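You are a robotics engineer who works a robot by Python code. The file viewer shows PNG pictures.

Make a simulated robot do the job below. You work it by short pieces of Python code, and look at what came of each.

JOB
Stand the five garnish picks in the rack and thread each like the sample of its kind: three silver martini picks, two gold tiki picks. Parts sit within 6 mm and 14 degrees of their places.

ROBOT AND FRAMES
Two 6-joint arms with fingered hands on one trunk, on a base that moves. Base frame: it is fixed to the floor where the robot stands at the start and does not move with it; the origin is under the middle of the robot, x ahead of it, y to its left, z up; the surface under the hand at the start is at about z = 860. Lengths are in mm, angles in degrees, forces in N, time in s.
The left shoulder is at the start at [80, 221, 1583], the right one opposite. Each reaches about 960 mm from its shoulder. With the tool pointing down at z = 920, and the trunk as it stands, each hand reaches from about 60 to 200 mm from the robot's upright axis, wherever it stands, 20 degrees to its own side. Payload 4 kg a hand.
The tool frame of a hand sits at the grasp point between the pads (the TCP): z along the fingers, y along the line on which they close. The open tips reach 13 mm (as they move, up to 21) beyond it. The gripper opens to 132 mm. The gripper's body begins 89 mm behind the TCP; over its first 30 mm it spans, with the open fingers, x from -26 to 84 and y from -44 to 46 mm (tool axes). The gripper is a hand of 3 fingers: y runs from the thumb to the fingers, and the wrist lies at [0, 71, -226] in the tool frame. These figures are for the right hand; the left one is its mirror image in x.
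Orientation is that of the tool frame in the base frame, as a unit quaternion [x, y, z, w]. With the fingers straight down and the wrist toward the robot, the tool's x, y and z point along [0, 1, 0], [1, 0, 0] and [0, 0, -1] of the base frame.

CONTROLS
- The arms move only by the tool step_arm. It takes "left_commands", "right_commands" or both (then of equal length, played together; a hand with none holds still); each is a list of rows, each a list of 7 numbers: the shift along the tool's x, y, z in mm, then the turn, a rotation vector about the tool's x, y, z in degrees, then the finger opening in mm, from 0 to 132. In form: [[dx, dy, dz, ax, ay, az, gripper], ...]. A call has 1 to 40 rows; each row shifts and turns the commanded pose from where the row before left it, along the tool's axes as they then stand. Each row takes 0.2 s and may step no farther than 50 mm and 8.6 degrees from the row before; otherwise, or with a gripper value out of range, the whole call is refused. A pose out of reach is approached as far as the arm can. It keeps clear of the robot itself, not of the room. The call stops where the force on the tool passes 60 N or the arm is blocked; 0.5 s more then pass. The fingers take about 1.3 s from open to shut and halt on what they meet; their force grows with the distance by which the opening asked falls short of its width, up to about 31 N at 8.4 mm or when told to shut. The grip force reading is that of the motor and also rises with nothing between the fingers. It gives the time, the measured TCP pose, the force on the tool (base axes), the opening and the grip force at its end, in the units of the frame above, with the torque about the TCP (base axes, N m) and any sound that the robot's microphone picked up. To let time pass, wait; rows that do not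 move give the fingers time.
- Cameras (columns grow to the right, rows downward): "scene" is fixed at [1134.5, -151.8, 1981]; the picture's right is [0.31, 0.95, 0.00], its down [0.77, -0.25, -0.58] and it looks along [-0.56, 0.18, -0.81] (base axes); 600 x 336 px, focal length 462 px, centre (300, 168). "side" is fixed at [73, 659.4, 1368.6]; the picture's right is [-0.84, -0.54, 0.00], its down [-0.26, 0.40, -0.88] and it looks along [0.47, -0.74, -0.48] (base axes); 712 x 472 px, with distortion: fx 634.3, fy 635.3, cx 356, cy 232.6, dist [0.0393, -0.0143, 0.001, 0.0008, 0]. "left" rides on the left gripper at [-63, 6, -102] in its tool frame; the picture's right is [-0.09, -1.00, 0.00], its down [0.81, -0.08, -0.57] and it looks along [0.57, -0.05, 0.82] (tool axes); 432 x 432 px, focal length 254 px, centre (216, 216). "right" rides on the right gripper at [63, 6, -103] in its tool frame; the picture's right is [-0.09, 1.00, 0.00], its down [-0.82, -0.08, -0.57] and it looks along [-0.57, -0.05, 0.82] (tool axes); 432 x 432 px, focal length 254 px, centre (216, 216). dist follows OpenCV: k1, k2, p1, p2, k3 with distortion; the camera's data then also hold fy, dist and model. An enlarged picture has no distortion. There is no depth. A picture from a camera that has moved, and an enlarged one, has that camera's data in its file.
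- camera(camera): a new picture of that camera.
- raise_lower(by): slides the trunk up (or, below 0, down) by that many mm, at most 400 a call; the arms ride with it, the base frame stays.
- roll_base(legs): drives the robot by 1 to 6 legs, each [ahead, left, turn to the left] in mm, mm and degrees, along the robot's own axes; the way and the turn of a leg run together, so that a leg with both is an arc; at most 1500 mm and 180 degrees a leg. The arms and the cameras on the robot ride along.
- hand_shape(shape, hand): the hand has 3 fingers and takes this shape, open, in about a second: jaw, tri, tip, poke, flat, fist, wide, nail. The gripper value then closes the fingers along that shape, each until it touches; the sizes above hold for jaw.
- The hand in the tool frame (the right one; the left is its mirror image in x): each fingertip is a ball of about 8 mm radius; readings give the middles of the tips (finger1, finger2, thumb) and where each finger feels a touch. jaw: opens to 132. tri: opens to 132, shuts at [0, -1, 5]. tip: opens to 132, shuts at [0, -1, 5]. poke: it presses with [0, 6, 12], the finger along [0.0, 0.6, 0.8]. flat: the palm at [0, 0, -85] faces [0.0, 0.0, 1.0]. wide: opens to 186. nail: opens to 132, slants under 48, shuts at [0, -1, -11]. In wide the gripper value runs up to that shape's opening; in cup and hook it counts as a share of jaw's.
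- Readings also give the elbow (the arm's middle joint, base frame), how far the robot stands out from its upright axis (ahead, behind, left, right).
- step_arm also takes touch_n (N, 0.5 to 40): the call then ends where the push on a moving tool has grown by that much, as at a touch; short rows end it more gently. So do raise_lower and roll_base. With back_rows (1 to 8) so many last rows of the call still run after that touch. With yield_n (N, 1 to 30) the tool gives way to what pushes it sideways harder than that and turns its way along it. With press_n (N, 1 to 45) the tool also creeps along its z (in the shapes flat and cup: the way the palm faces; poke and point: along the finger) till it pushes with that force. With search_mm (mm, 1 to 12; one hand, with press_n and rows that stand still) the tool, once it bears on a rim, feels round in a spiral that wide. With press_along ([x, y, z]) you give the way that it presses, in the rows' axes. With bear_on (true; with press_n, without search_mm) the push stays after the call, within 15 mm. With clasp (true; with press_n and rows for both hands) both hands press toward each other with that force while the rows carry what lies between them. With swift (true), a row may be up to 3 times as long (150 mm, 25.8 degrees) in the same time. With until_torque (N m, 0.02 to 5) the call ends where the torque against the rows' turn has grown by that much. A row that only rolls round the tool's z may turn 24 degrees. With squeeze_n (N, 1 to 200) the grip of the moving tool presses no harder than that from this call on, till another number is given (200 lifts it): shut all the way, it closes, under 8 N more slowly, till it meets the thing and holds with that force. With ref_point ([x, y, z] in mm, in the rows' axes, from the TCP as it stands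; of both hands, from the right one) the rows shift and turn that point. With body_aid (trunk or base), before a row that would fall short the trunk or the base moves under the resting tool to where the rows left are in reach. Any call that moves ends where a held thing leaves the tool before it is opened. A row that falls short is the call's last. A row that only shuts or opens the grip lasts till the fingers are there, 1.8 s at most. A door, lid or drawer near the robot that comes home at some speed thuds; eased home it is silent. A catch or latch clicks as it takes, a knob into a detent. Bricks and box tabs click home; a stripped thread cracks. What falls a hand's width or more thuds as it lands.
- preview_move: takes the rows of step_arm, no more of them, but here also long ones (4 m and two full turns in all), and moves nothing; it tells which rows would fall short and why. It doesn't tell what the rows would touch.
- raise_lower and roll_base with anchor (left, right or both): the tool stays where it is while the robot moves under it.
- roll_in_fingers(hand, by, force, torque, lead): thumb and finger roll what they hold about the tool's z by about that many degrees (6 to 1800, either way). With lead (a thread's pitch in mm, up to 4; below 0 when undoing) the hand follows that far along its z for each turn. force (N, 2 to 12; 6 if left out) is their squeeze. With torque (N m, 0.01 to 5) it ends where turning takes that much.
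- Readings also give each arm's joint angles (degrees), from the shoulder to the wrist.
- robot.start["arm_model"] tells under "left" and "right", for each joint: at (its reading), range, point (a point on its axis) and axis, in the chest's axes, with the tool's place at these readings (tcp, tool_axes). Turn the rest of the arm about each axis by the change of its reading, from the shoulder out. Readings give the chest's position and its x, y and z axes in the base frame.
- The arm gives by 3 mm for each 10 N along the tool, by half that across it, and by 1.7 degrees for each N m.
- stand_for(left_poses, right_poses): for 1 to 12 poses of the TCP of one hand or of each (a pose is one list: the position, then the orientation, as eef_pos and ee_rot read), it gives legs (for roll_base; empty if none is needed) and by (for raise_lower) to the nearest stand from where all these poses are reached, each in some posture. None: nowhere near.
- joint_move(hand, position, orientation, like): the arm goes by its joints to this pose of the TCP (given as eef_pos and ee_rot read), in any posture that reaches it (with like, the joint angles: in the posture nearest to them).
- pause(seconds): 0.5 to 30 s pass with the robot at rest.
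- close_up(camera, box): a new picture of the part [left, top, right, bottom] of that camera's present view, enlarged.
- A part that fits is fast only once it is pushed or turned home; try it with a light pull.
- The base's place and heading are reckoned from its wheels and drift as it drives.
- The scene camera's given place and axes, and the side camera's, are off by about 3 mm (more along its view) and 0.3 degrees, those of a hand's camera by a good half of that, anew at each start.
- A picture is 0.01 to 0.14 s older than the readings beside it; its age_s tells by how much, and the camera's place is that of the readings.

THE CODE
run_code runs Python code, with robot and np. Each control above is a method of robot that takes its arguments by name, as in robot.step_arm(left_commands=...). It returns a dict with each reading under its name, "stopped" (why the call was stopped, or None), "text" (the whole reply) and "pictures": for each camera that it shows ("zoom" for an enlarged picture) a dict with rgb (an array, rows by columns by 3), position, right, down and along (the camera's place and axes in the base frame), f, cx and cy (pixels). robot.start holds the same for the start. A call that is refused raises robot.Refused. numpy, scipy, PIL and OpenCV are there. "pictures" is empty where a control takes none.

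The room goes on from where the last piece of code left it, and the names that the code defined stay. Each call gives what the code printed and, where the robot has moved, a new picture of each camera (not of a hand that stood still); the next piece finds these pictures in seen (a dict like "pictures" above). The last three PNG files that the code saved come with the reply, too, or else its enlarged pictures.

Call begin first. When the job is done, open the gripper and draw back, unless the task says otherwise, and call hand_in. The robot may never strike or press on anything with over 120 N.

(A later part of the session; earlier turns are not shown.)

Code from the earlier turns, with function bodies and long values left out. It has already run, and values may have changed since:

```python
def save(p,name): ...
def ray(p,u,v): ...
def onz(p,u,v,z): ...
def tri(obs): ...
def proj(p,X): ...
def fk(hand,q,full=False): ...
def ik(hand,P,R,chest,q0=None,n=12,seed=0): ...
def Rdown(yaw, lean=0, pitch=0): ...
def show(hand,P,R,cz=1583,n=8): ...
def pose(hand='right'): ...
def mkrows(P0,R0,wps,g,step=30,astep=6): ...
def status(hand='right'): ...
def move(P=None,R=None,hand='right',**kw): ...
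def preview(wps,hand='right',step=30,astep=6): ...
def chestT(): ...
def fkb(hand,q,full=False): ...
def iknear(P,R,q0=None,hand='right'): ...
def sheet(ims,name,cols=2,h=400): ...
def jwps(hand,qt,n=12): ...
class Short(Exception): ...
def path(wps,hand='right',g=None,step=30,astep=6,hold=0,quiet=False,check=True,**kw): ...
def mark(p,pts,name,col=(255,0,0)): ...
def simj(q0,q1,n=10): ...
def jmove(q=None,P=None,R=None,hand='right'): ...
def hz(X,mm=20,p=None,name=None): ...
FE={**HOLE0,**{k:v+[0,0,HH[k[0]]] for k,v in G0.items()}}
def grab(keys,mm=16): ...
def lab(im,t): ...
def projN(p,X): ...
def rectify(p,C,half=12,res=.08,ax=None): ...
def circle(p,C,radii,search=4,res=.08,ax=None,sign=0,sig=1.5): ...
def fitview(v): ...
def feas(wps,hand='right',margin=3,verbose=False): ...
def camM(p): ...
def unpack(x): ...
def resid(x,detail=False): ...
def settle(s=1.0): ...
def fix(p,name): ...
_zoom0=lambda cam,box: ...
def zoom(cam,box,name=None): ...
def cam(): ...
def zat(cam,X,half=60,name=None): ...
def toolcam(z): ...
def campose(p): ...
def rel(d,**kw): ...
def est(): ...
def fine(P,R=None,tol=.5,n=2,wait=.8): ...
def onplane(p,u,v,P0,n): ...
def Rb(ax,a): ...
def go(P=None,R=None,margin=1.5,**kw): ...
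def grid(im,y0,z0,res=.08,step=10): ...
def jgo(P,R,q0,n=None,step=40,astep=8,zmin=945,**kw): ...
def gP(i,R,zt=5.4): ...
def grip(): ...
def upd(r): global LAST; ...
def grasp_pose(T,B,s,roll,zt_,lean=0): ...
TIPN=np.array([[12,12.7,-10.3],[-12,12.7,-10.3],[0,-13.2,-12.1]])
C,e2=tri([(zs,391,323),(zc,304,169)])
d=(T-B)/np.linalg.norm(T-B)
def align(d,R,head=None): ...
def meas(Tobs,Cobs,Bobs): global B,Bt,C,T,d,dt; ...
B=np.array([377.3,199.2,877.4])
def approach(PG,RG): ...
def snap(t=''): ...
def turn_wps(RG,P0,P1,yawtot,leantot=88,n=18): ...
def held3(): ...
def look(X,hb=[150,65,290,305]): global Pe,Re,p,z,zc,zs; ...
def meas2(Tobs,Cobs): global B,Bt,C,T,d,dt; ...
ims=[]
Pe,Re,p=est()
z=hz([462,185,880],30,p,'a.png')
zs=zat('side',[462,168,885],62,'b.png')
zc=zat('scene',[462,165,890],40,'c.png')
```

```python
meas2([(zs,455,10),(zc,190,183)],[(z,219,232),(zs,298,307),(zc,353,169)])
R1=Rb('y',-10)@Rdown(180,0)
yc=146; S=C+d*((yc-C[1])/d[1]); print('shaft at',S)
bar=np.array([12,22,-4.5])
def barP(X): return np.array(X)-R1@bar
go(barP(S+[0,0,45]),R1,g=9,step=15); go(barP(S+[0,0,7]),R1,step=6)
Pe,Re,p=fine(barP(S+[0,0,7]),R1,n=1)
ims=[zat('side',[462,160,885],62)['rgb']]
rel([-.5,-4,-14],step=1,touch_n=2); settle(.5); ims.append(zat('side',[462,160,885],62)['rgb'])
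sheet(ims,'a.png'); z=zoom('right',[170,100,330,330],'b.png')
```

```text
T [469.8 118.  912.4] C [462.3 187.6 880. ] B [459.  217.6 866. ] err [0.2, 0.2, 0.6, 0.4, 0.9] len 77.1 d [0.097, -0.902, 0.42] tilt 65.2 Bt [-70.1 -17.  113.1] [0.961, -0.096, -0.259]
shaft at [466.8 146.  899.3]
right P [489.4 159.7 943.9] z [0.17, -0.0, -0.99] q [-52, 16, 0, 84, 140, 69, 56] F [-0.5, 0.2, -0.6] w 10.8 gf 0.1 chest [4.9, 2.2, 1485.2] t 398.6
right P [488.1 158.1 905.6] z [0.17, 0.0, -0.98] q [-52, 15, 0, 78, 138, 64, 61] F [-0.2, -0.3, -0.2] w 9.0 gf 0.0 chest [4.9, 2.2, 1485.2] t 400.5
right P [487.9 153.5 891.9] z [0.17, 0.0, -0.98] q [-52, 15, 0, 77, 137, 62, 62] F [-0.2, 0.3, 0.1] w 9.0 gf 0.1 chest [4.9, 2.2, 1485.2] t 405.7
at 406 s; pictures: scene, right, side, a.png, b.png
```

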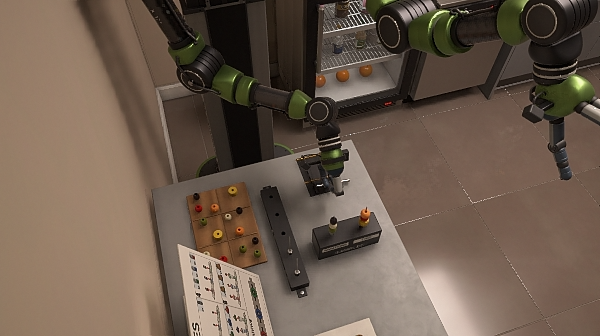

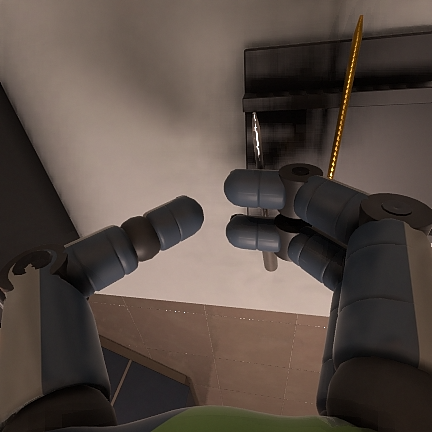

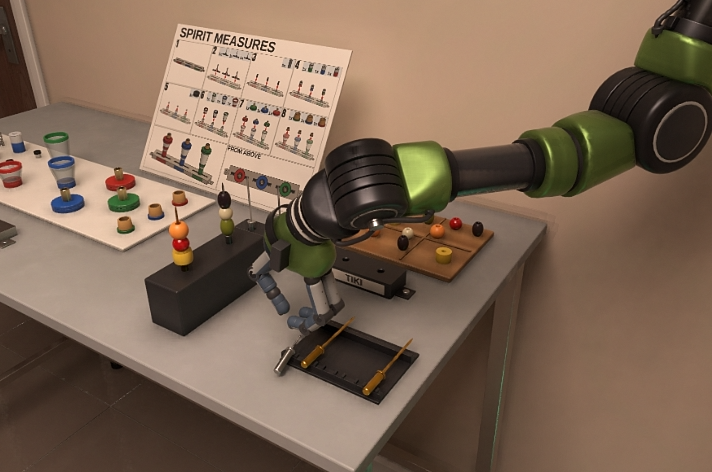

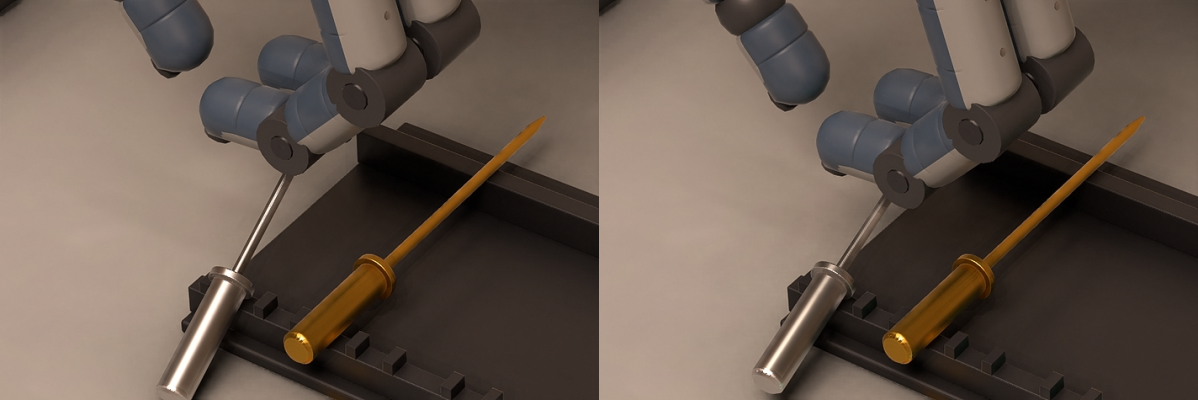

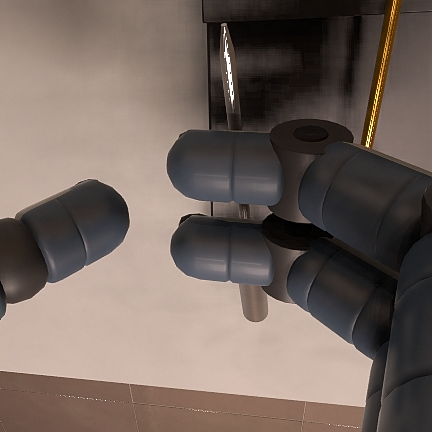

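```python
r=rel([-2,-3,-16],step=.8,touch_n=1.5); settle(.6); grip(); print(LAST['right_mean force'],est()[0])
zs=zat('side',[462,160,880],62,'a.png'); z=zoom('right',[170,70,360,330],'b.png')
```

```text
STOPPED: stopped in row 21 (right hand): the force on the tool changed by as much as was asked; the commanded pose now lies on the row's line, as far along as the tool got
right P [485.3 150.5 877.8] z [0.17, 0.0, -0.98] q [-52, 15, 0, 74, 137, 61, 64] F [-0.5, -0.1, 1.5] w 8.9 gf 0.1 chest [4.8, 2.1, 1485.2] t 411.4
tips [[12.5, 12.4, -10.9], [-12.5, 12.7, -10.6], [0.3, -12.7, -12.4]] touch [None, [-12.1, 21.7, -4.5], None] gf 0.2 w 9.1
[0.62, -0.44, 1.79] [486.5 150.7 877.7]
at 412 s; pictures: scene, right, side, a.png, b.png
```

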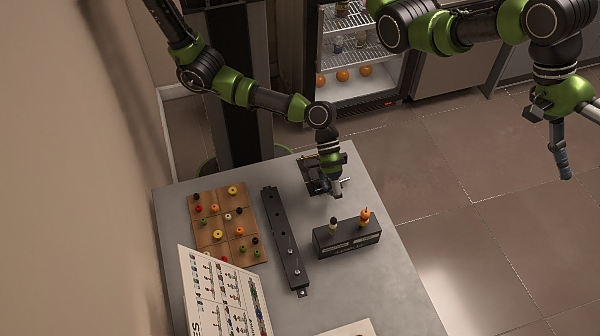

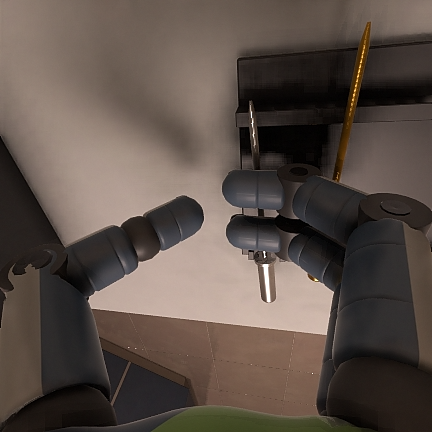

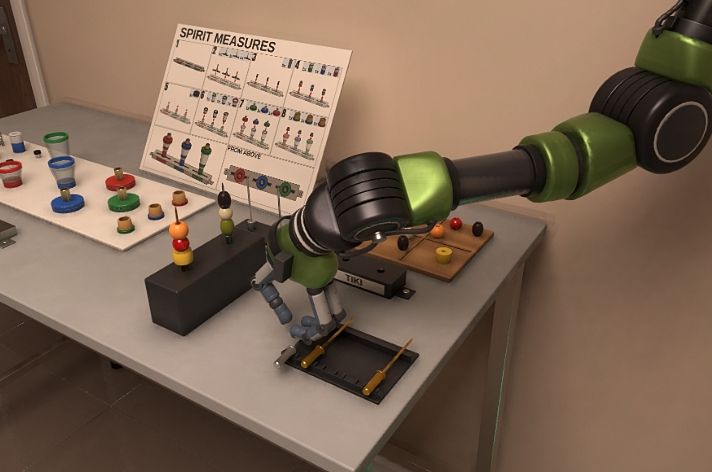

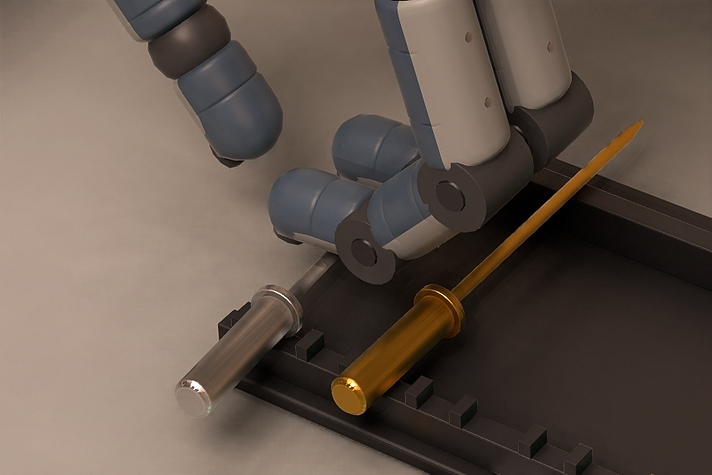

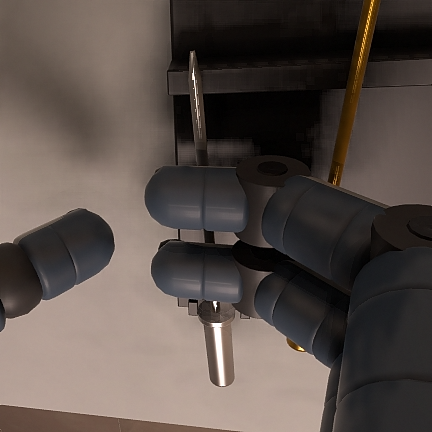

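```python
R=pose()[1]
r=rel([-2.5,-12,0],step=.8,press_n=1.8,press_along=[float(x) for x in R.T@np.array([0,0,-1.])]); settle(.5); grip(); print(LAST['right_mean force'])
a=zat('side',[462,160,880],62)
rel([0,0,6],step=1,quiet=True); settle(.6); b=zat('side',[462,160,880],62); sheet([a['rgb'],b['rgb']],'a.png')
```

```text
right P [484.3 140.7 877.5] z [0.17, 0.0, -0.98] q [-51, 13, 0, 77, 137, 61, 63] F [-0.2, 0.1, 1.8] w 8.8 gf 0.0 chest [4.7, 2.2, 1485.2] t 415.9
tips [[12.5, 12.4, -10.9], [-12.4, 13.5, -10.9], [0.3, -12.7, -12.4]] touch [[12.6, 19.2, -5.7], [-11.9, 21.2, -5.5], None] gf 0.2 w 9.0
[-0.24, -0.18, 2.16]
at 419 s; pictures: scene, right, side, a.png
```

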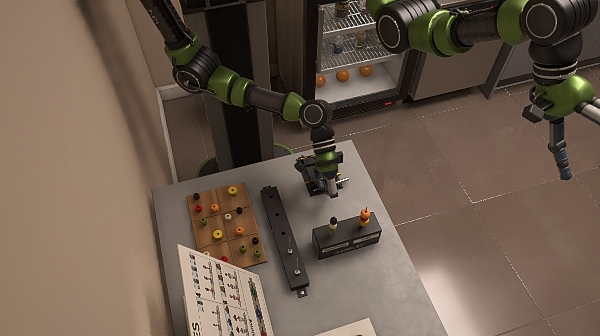

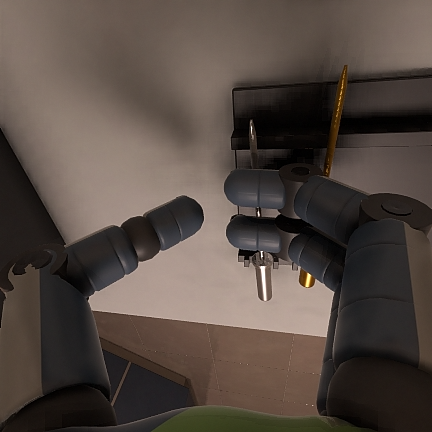

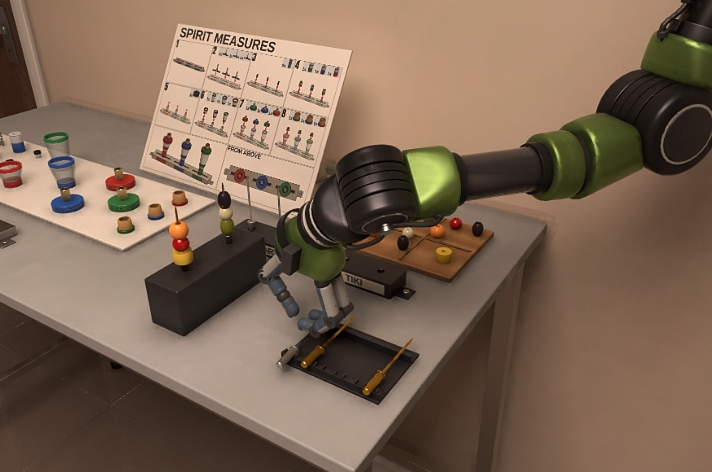

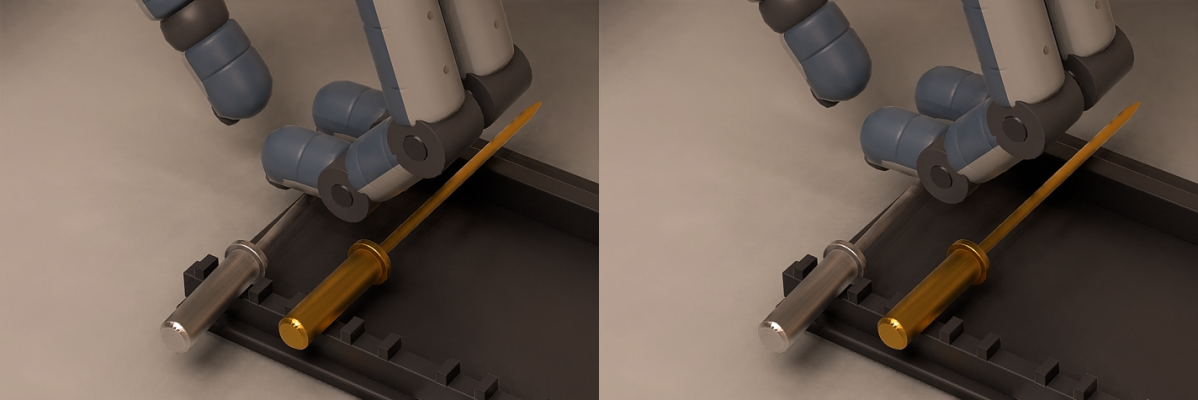

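```python
rel([0,0,40],step=8,quiet=True); go([445,105,955],Rb('y',5)@Rdown(180,3),g=40); settle()
Pe,Re,p=est(); z=hz([450,150,877],62,p,'a.png'); zs=zat('side',[450,150,877],62,'b.png'); zc=zat('scene',[450,150,877],40,'c.png')
```

```text
right P [446.1 104.1 953.4] z [-0.08, -0.05, -1.0] q [-47, 12, 0, 94, 153, 83, 44] F [-0.1, -0.4, 0.0] w 40.5 gf 0.1 chest [4.9, 2.1, 1485.2] t 422.1
at 423 s; pictures: scene, right, side, a.png, b.png, c.png
```

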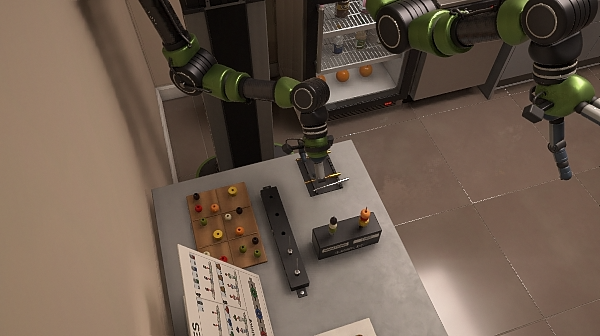

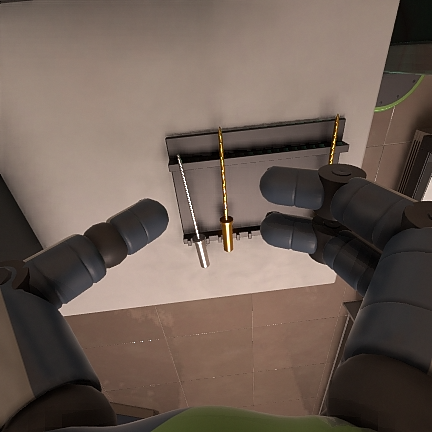

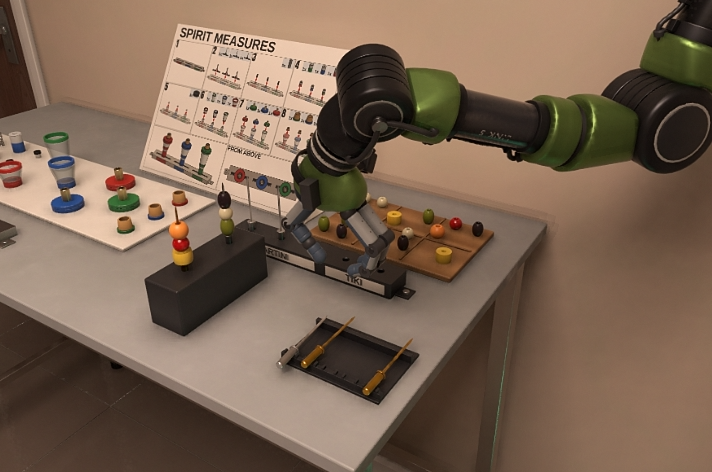

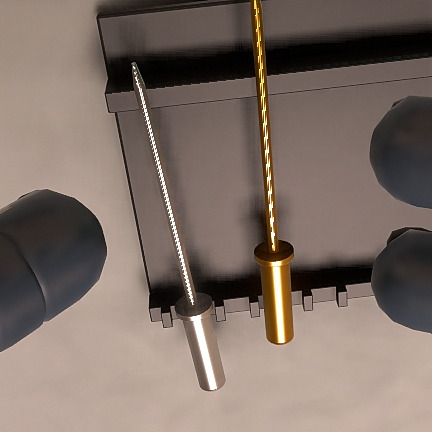

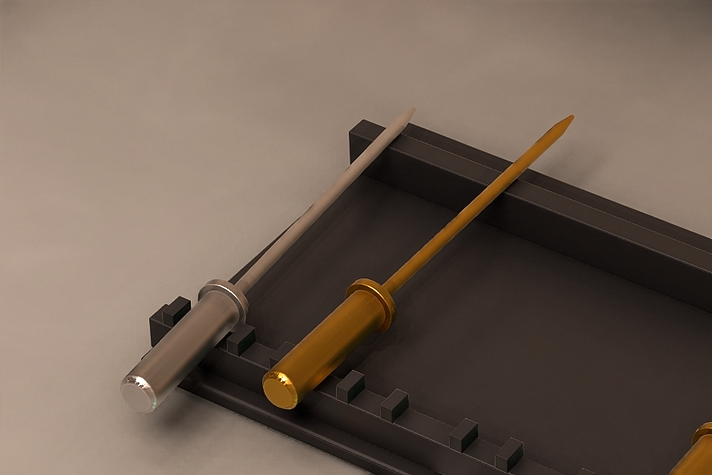

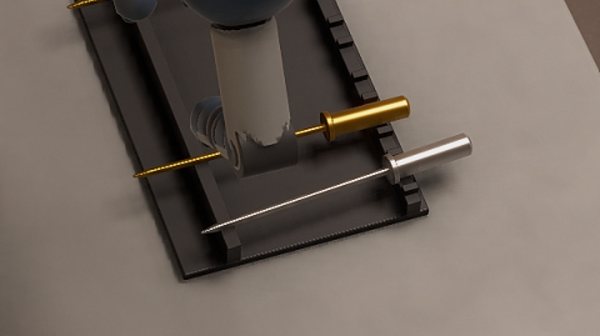

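```python
meas2([(zs,415,108),(zc,201,233),(z,134,62)],[(z,193,303),(zc,389,167)])
R1=Rdown(180,0)
go([B[0]+18,B[1]+27,915],R1,g=9,step=15); go([B[0]+18,B[1]+27,866],R1,step=6)
Pe,Re,p=fine([B[0]+18,B[1]+27,866],R1,n=1)
r=rel([.8,-(6.5+B[1]-202),0],step=1,touch_n=2); settle(.5); z=zoom('right',[150,0,340,230],'a.png')
rel([0,5,0],quiet=True); rel([0,0,50],step=8,quiet=True); go([445,105,955],Rb('y',5)@Rdown(180,3),g=40); settle()
Pe,Re,p=est(); z=hz([450,150,877],68,p,'a.png'); zs=zat('side',[450,150,877],62,'b.png'); zc=zat('scene',[450,150,877],40,'c.png')
```

```text
T [466.2 103.6 876.7] C [460.  182.1 876. ] B [457.4 215.3 875.7] err [0.4, 0.7, 0.9, 1.2, 1.2] len 78.8 d [0.079, -0.997, 0.009] tilt 89.5 Bt [-115.1  -18.4   71.2] [0.996, -0.077, 0.033]
right P [474.5 242.3 916.4] z [-0.0, -0.0, -1.0] q [-55, 30, 0, 60, 146, 69, 62] F [0.3, -0.1, -0.7] w 8.2 gf 0.0 chest [5.1, 2.7, 1485.2] t 425.7
right P [475.4 243.5 865.4] z [0.01, 0.0, -1.0] q [-55, 32, 0, 48, 142, 60, 69] F [0.5, -0.1, -0.3] w 8.2 gf 0.0 chest [5.3, 1.4, 1484.1] t 428.0
right P [475.6 222.6 867.6] z [-0.0, 0.0, -1.0] q [-54, 28, 0, 55, 144, 62, 65] F [0.7, 0.4, 0.4] w 8.2 gf 0.1 chest [5.2, 1.2, 1484.1] t 435.1
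right P [446.3 106.4 957.1] z [-0.08, -0.06, -1.0] q [-48, 13, 0, 94, 152, 83, 44] F [-0.4, -0.5, 0.6] w 39.8 gf 0.0 chest [4.3, 1.0, 1485.2] t 439.6
at 441 s; pictures: scene, side, a.png, b.png, c.png
```

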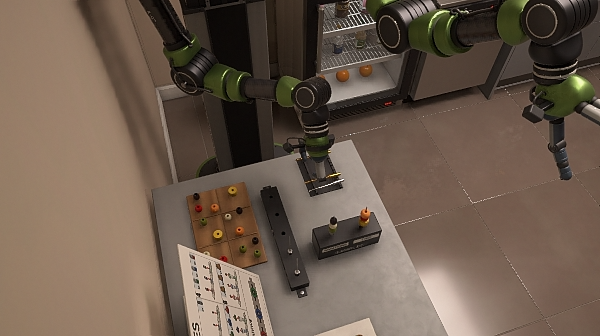

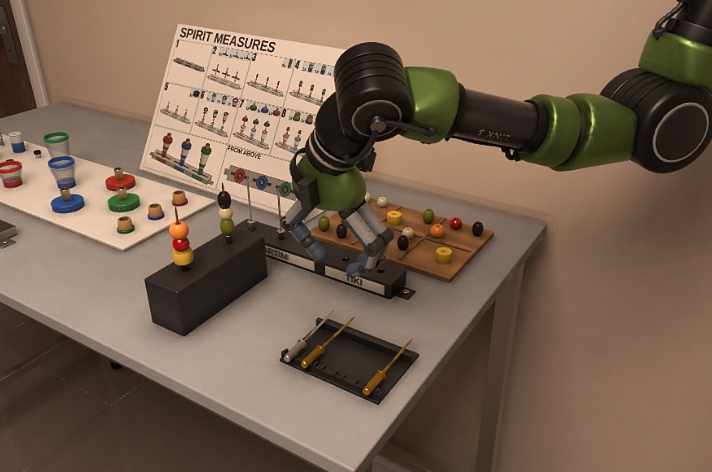

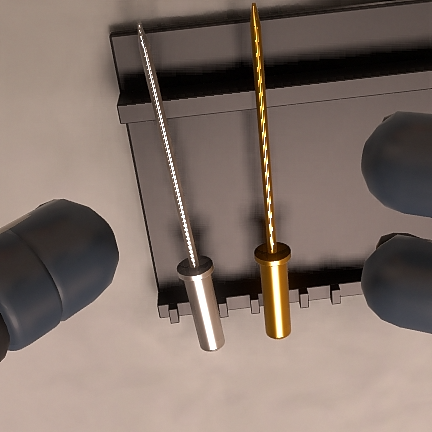

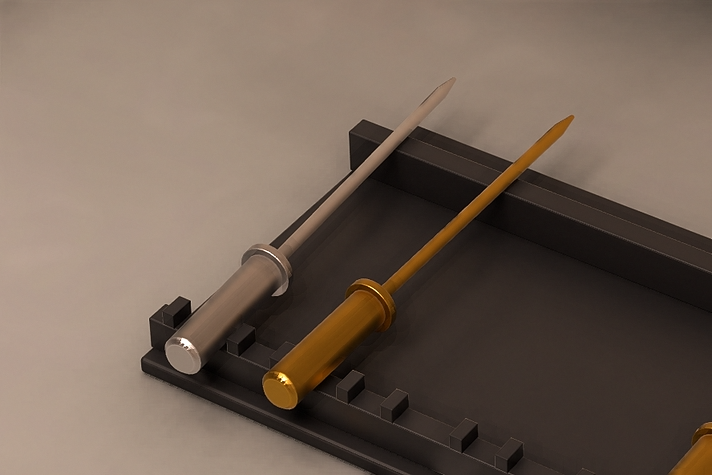

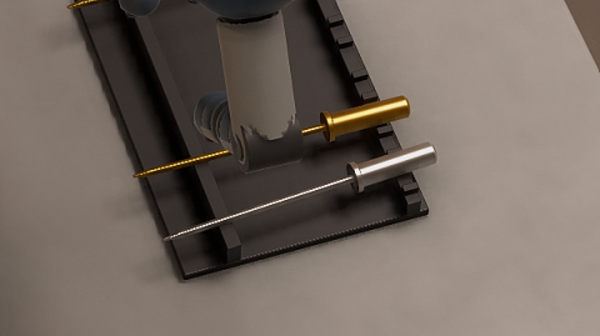

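```python
T=onz(zs,456,77,877.4); B=onz(zs,183,357,877.4); print(T,B,onz(zc,163,240,877.4),onz(z,139,24,877.4))
GT1=onz(zs,574,114,877.4); GB1=onz(zs,279,391,877.4); print(GT1,GB1)
PG,RG=grasp_pose(T,B,59.5,9,-6.5)
approach(PG,RG)
```

```text
[464.9  89.3 877.4] [457.6 201.6 877.4] [465.3  89.4 877.4] [463.8  89.2 877.4]
[434.2  87.  877.4] [434.4 199.6 877.4]
target [460.4 142.2 871. ] at [460.2 142.1 872.5]
tips [[12.9, 12.3, -11.7], [-12.5, 12.8, -11.3], [0.2, -13.5, -11.9]] touch None gf 0.0 w 9.1
at 449 s; pictures: scene, right, side, a.png, b.png
```

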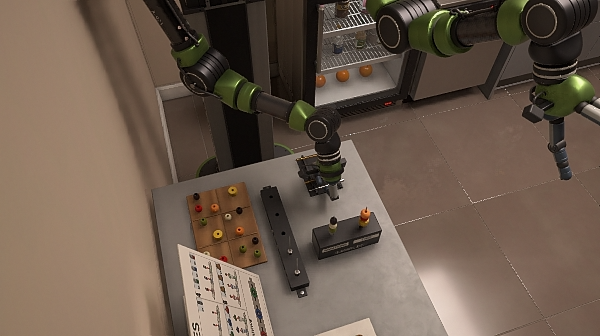

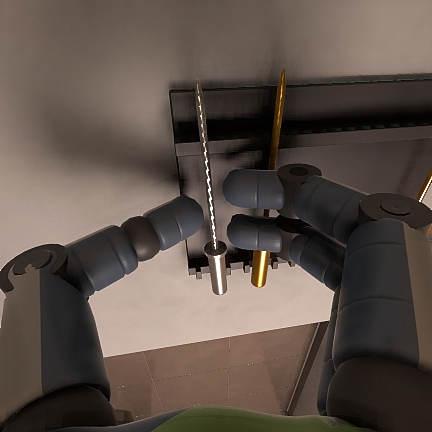

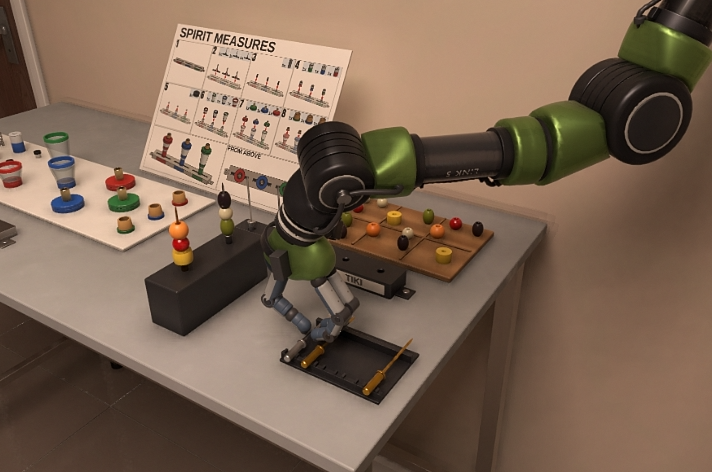

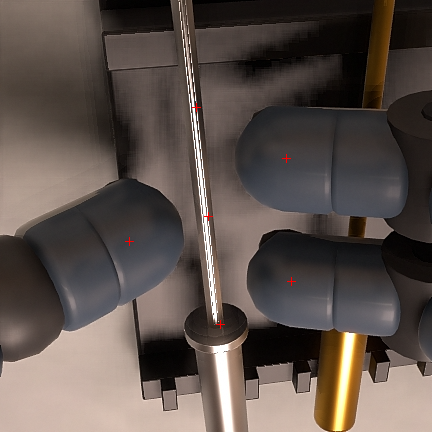

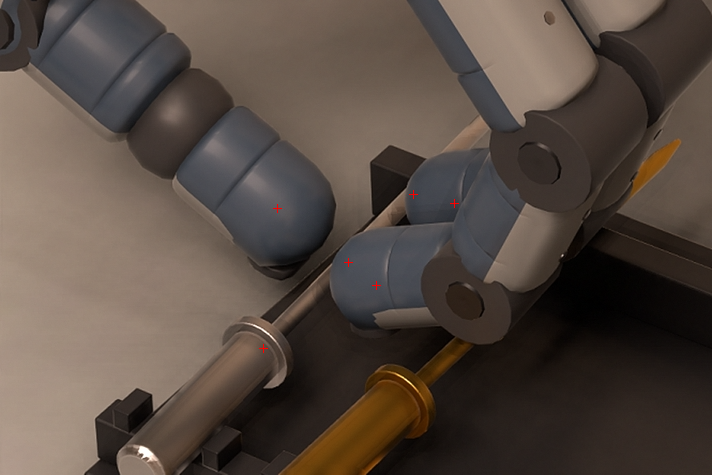

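```python
def close_lift():
    r=move(g=0,squeeze_n=5,quiet=True); settle(.8); grip()
    rel([0,0,7],step=2,quiet=True); settle(2); grip()
    assert held3()
def turn_up(Pmid=[520,45,915],Pend=[545,20,960],yaw=75):
    global ims
    R0=pose()[1]; hd=np.degrees(np.arctan2(R0[1,0],R0[0,0]))+90; R0=Rb('z',-hd)@R0
    ims=[]; P=pose()[0]
    wp0=[(P+[0,0,30],None),([P[0]+.3*(Pmid[0]-P[0]),75,915],None),(Pmid,Rb('z',10)@R0)]
    W=turn_wps(Rb('z',10)@R0,Pmid,Pend,yaw-10)
    assert feas(wp0+W,margin=1)
    path(wp0,step=8,astep=2,quiet=True); snap('0')
    for i in range(0,18,3):
        assert held3()
        path(W[i:i+3],step=6,astep=1.7,quiet=True); snap(str(5*i+15))
    assert held3()
def over_hole(H,s,head):
    Bt=np.array([-s,0,-3.]); dt=np.array([1,0,-.028]); R=pose()[1]
    R1=align(R@dt/np.linalg.norm(dt),R,head)
    go(H+[0,0,7]-R1@Bt,R1,step=5,astep=1.5); settle(.8); grip()
    look(H+[0,0,55])
rel([.6,0,-1.4],quiet=True); settle(.6); print(est()[0])
close_lift(); turn_up(); H=FE['h2']; over_hole(H,59.5,-30)
```

```text
[460.4 141.7 869.7]
tips [[12.5, 5.3, -11.4], [-12.3, 6.4, -11.0], [0.0, -6.3, -13.2]] touch [[11.9, 0.0, -6.5], [-9.7, -0.5, -6.0], [0.7, -0.9, -7.2]] gf 4.9 w 0.0
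tips [[12.1, 5.2, -11.3], [-12.8, 5.1, -12.3], [-0.4, -5.3, -11.8]] touch [[14.3, -0.1, -4.8], None, [-2.4, -2.5, -5.2]] gf 5.4 w 0.0
Traceback (most recent call last):
  File "code85", line 24, in <module>
    close_lift(); turn_up(); H=FE['h2']; over_hole(H,59.5,-30)
    ~~~~~~~~~~^^
  File "code85", line 5, in close_lift
    assert held3()
           ~~~~~^^
AssertionError
at 455 s; pictures: scene, right, side
```

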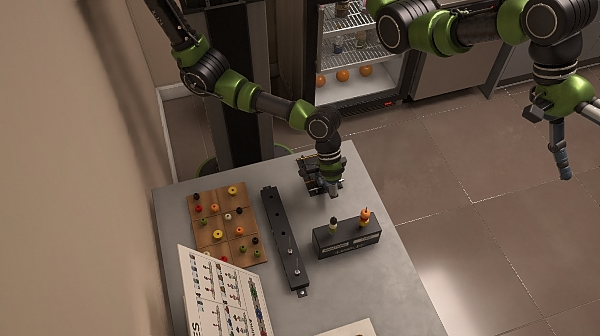

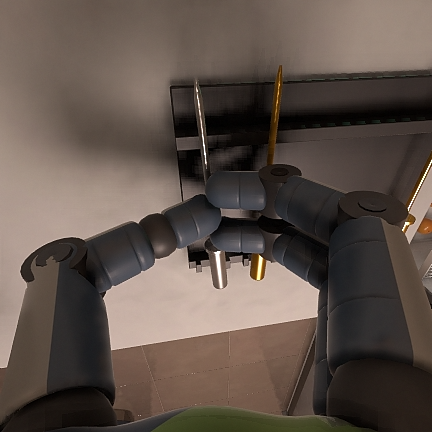

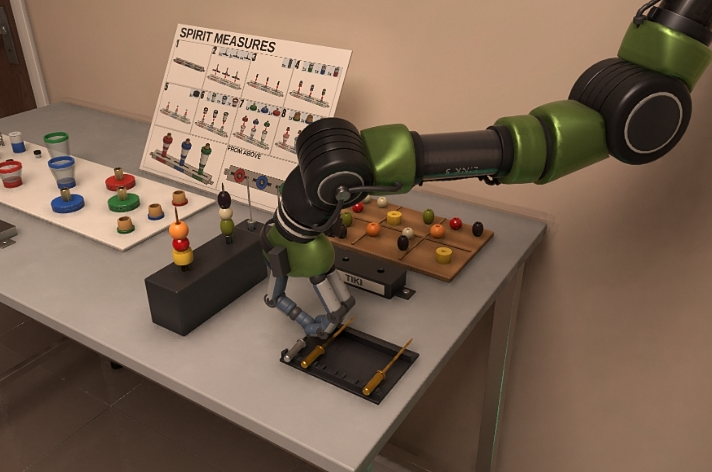

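```python
z=zoom('right',[150,65,290,305],'a.png'); zs=zat('side',[460,160,880],45,'b.png'); settle(1); grip()
```

```text
tips [[12.1, 5.2, -11.3], [-12.8, 5.1, -12.3], [-0.4, -5.3, -11.8]] touch [[14.0, -0.1, -5.3], None, [-2.2, -1.9, -4.4]] gf 5.3 w 0.0
at 456 s; pictures: scene, side, a.png, b.png
```

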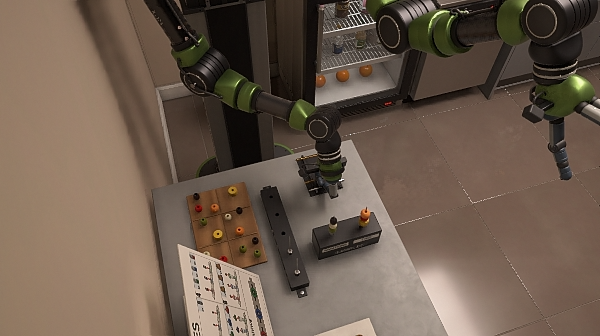

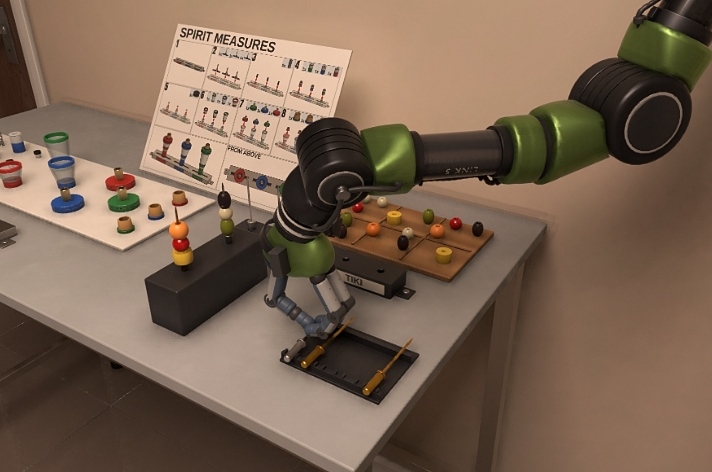

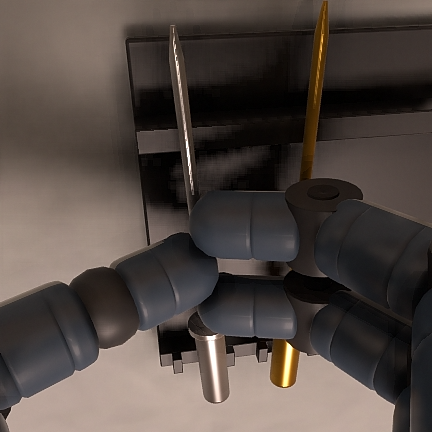

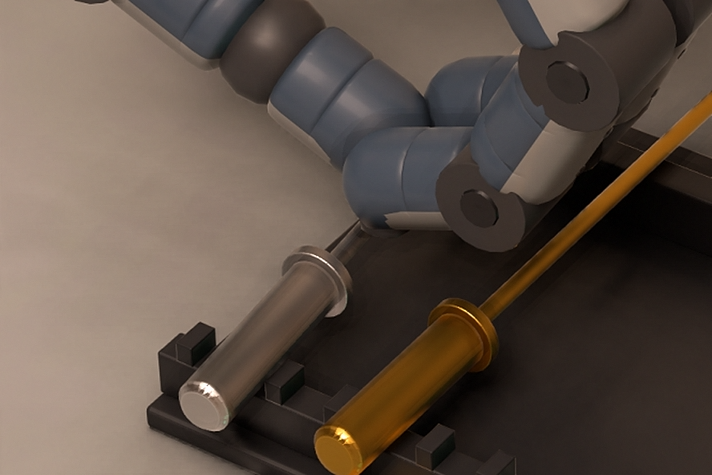

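```python
rel([0,0,-4.5],step=1.5,quiet=True); move(g=9,quiet=True); settle(.6)
rel([0,0,14],step=4,quiet=True); settle(.7)
Pe,Re,p=est(); z=zoom('right',[140,40,300,290],'a.png'); zs=zat('side',[450,150,877],62,'b.png')
```

```text
at 460 s; pictures: scene, right, side, a.png, b.png
```

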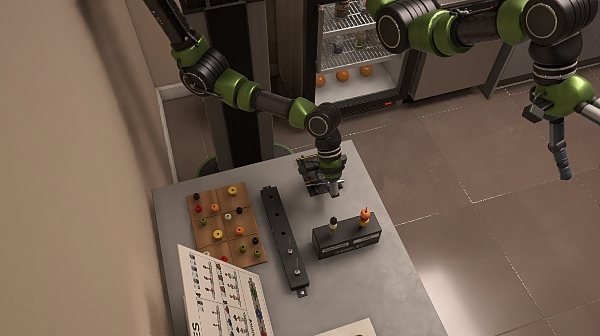

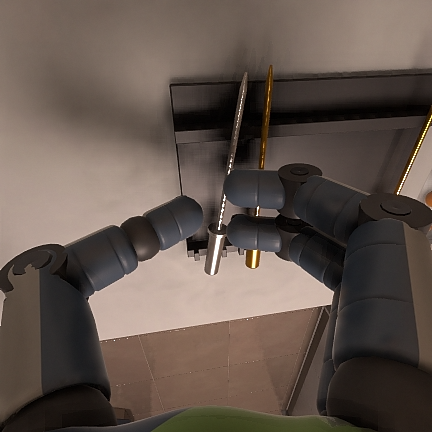

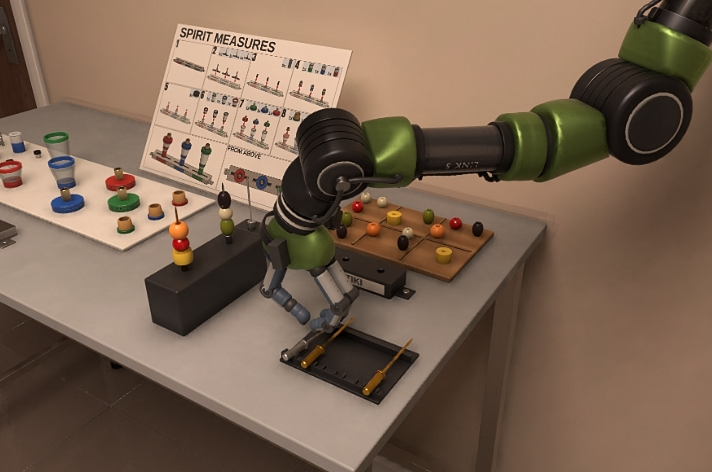

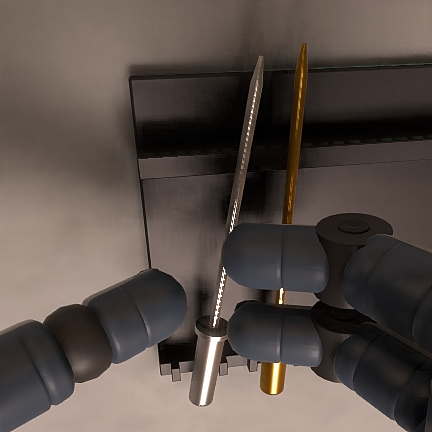

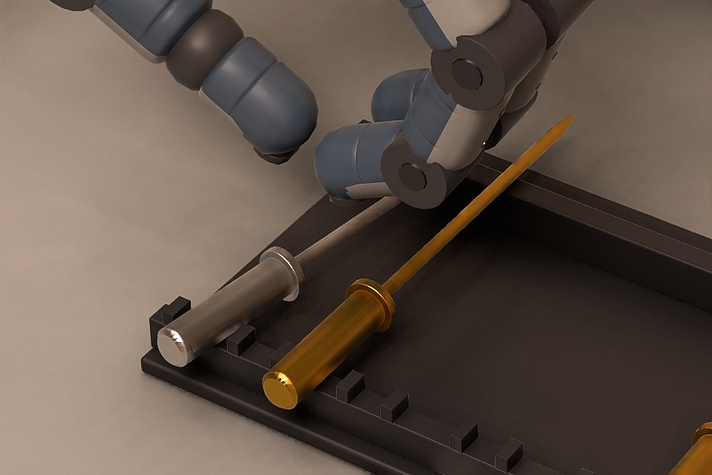

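```python
T=onz(z,261,55,877.4); B=onz(zs,172,347,877.4); C=onz(z,213,325,877.4); print(T,C,B)
xs=lambda y: B[0]+(T[0]-B[0])*(y-B[1])/(T[1]-B[1])
R1=Rb('y',12)@Rdown(178,0)
nail=np.array([12,6.3+5.5,-2.6])  # front edge of finger one's nail at opening 20
X=np.array([xs(131)-3.8,131,877.0]); P1=X-R1@nail; print(X,P1)
go(P1+[0,0,14],R1,g=20,step=5); Pe,Re,p=fine(P1+[0,0,14],R1,n=1)
r=rel(P1-Pe,step=2,touch_n=1.5); settle(.6); grip(); print(est()[0])
a=zoom('right',[140,40,320,290])
r=rel([462.5-X[0]-1.5,0,0],step=1,touch_n=2); settle(.6); grip()
b=zoom('right',[140,40,320,290]); sheet([a['rgb'],b['rgb']],'a.png',h=432); zs=zat('side',[450,150,877],62,'b.png')
```

```text
[444.3  87.9 877.4] [456.6 164.6 877.4] [461.4 200.3 877.4]
[447.1 131.  877. ] [458.5 142.6 871.9]
right P [459.2 142.5 884.3] z [-0.2, -0.0, -0.98] q [-46, 20, 0, 72, 158, 74, 51] F [0.2, 0.3, -0.2] w 19.5 gf 0.0 chest [5.2, 2.4, 1484.6] t 461.2
right P [458.9 144.2 874.3] z [-0.21, 0.0, -0.98] q [-46, 20, 0, 70, 158, 72, 51] F [0.1, -0.5, -0.1] w 19.5 gf 0.1 chest [5.0, 2.2, 1484.6] t 465.2
tips [[12.1, 17.7, -10.0], [-11.2, 17.8, -10.8], [-0.5, -18.8, -12.4]] touch None gf 0.0 w 19.5
[459.1 143.9 874.1]
right P [472.3 142.8 872.8] z [-0.21, 0.0, -0.98] q [-45, 22, 0, 68, 159, 71, 50] F [-0.6, -0.1, 0.0] w 19.5 gf 0.1 chest [5.0, 2.2, 1484.6] t 469.0
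tips [[12.1, 17.7, -10.0], [-11.2, 17.8, -10.8], [-0.5, -18.8, -12.4]] touch None gf 0.1 w 19.5
at 470 s; pictures: scene, right, side, a.png, b.png
```

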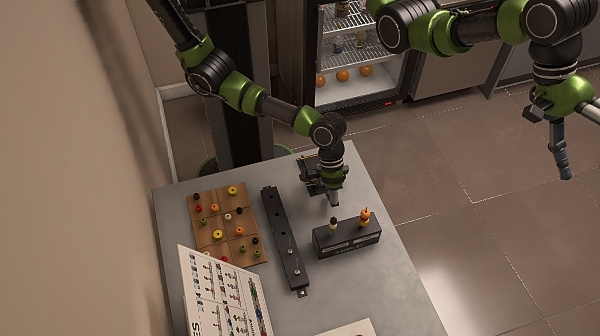

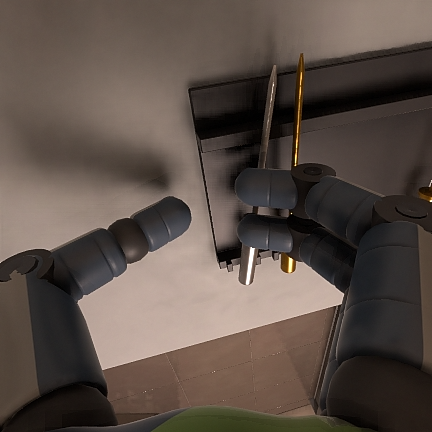

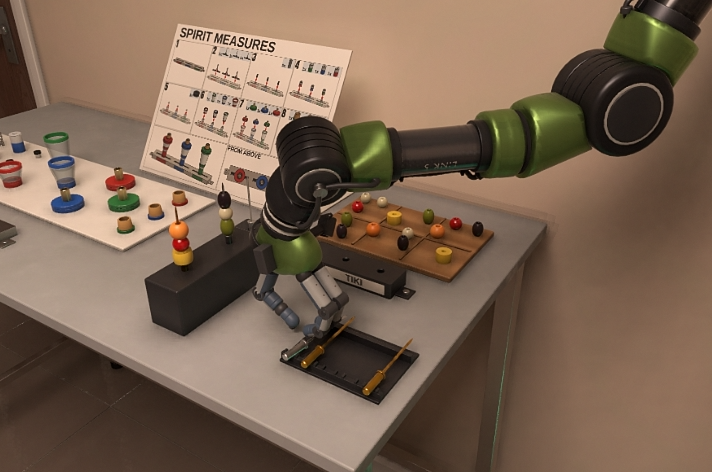

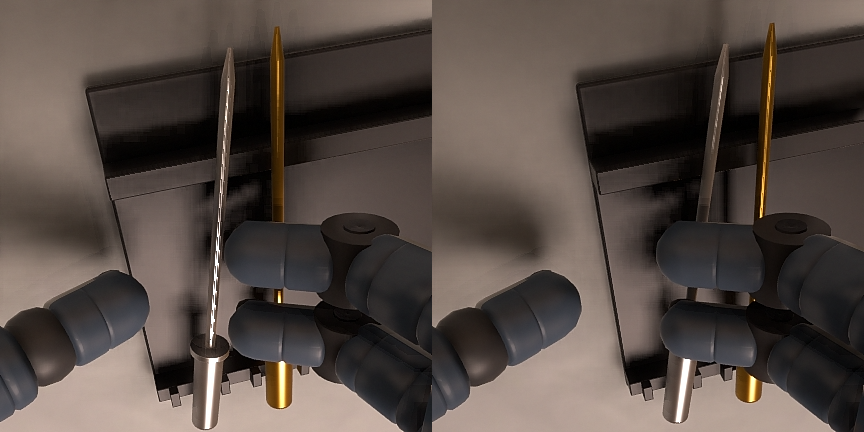

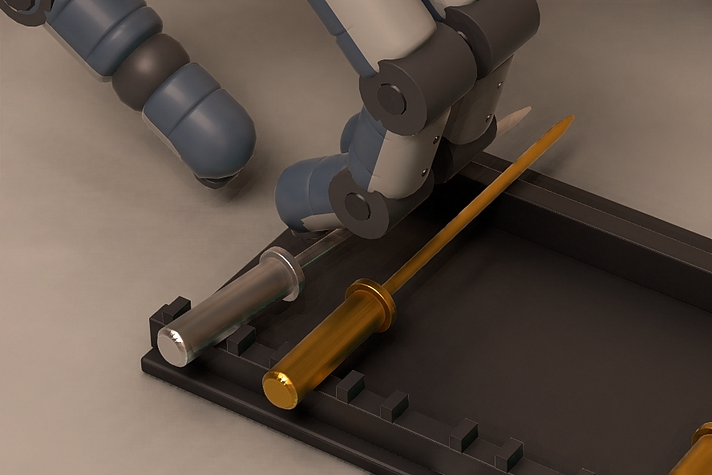

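```python
rel([-14,0,0.5],step=4,quiet=True); rel([0,0,-4],step=1,touch_n=1.5,quiet=True); settle(.6); print(est()[0]); grip()
a=zoom('right',[140,40,320,290])
r=rel([13,0,0],step=1,touch_n=2); settle(.6); grip()
b=zoom('right',[140,40,320,290]); sheet([a['rgb'],b['rgb']],'a.png',h=432); zs=zat('side',[450,150,877],62,'b.png')
```

```text
[459.5 143.9 869. ]
tips [[12.1, 17.7, -10.0], [-11.2, 17.8, -10.8], [-0.5, -18.8, -12.4]] touch None gf 0.1 w 19.5
right P [471.4 142.7 869.2] z [-0.21, 0.0, -0.98] q [-45, 22, 0, 67, 159, 70, 51] F [0.4, 0.2, -0.1] w 19.3 gf 0.1 chest [5.0, 2.2, 1484.6] t 475.6
tips [[12.1, 17.7, -10.0], [-11.2, 17.8, -10.8], [-0.5, -18.8, -12.4]] touch None gf 0.0 w 19.3
at 476 s; pictures: scene, right, side, a.png, b.png
```

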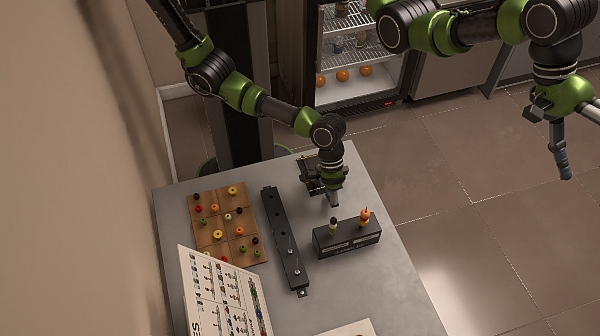

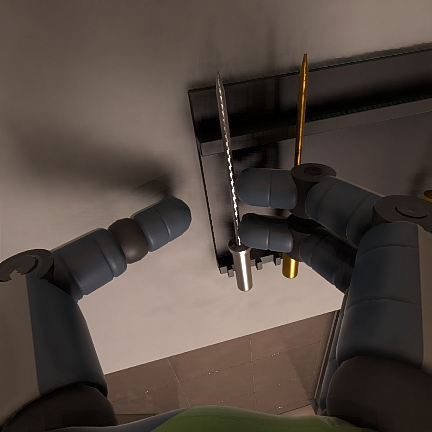

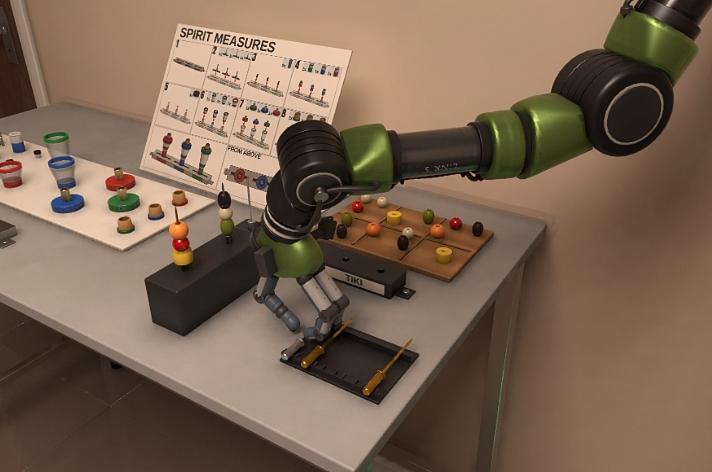

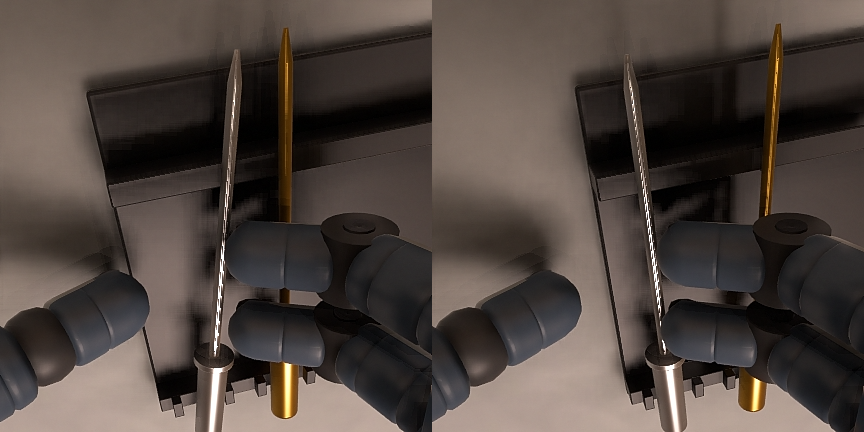

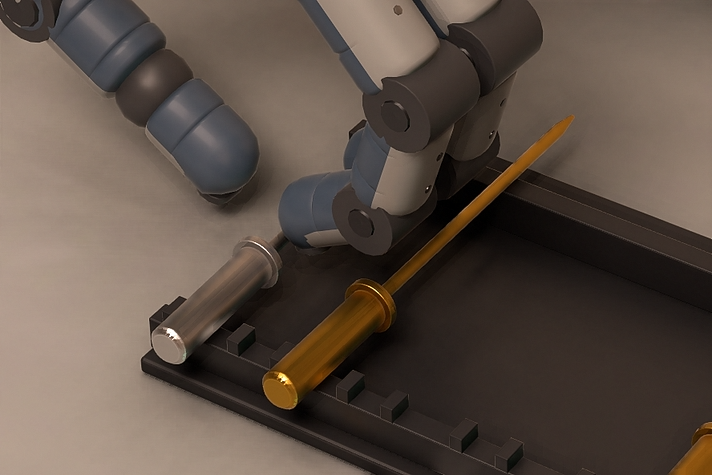

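```python
T=onz(b,195,55,877.4); B=onz(zs,167,345,877.4); C=onz(b,231,355,877.4); print(T,C,B)
B=C+(C-T)/np.linalg.norm(C-T)*33.3; print(B)
rel([-3,0,0],quiet=True); rel([0,0,14],step=4,quiet=True)
PG,RG=grasp_pose(T,B,55.5,9,-6.2)
def approach(PG,RG,hi=True):
    if hi: go(PG+[0,0,40],RG,step=15,g=9,quiet=True)
    go(PG+[0,0,13],RG,step=8,g=9,quiet=True)
    Pe,Re,p=fine(PG+[0,0,13],RG,n=1)
    r=rel(PG-Pe,step=3,touch_n=3,quiet=True); settle(.8)
    Pe,Re,p=est()
    if np.abs(PG-Pe).max()>.8: rel((PG-Pe)*.6,quiet=True); settle(.6); Pe,Re,p=est()
    print('target',PG,'at',Pe); grip()
    z=hz(PG+[0,0,8],36,p); pl=[B+(T-B)*f for f in (.3,.52,.7)]
    mark(z,pl+[Pe+Re@t for t in TIPN],'a.png')
    zs_=zat('side',PG+[0,0,10],45); mark(zs_,pl+[Pe+Re@t for t in TIPN],'b.png')
approach(PG,RG,False)
```

```text
[465.3  87.8 877.4] [463.8 167.  877.4] [462.7 200.3 877.4]
[463.2 200.3 877.4]
target [463.2 144.8 871.3] at [463.4 144.2 871.2]
tips [[12.3, 12.1, -10.5], [-11.8, 11.9, -10.9], [0.3, -12.7, -11.9]] touch None gf 0.0 w 8.4
at 483 s; pictures: scene, right, side, a.png, b.png
```

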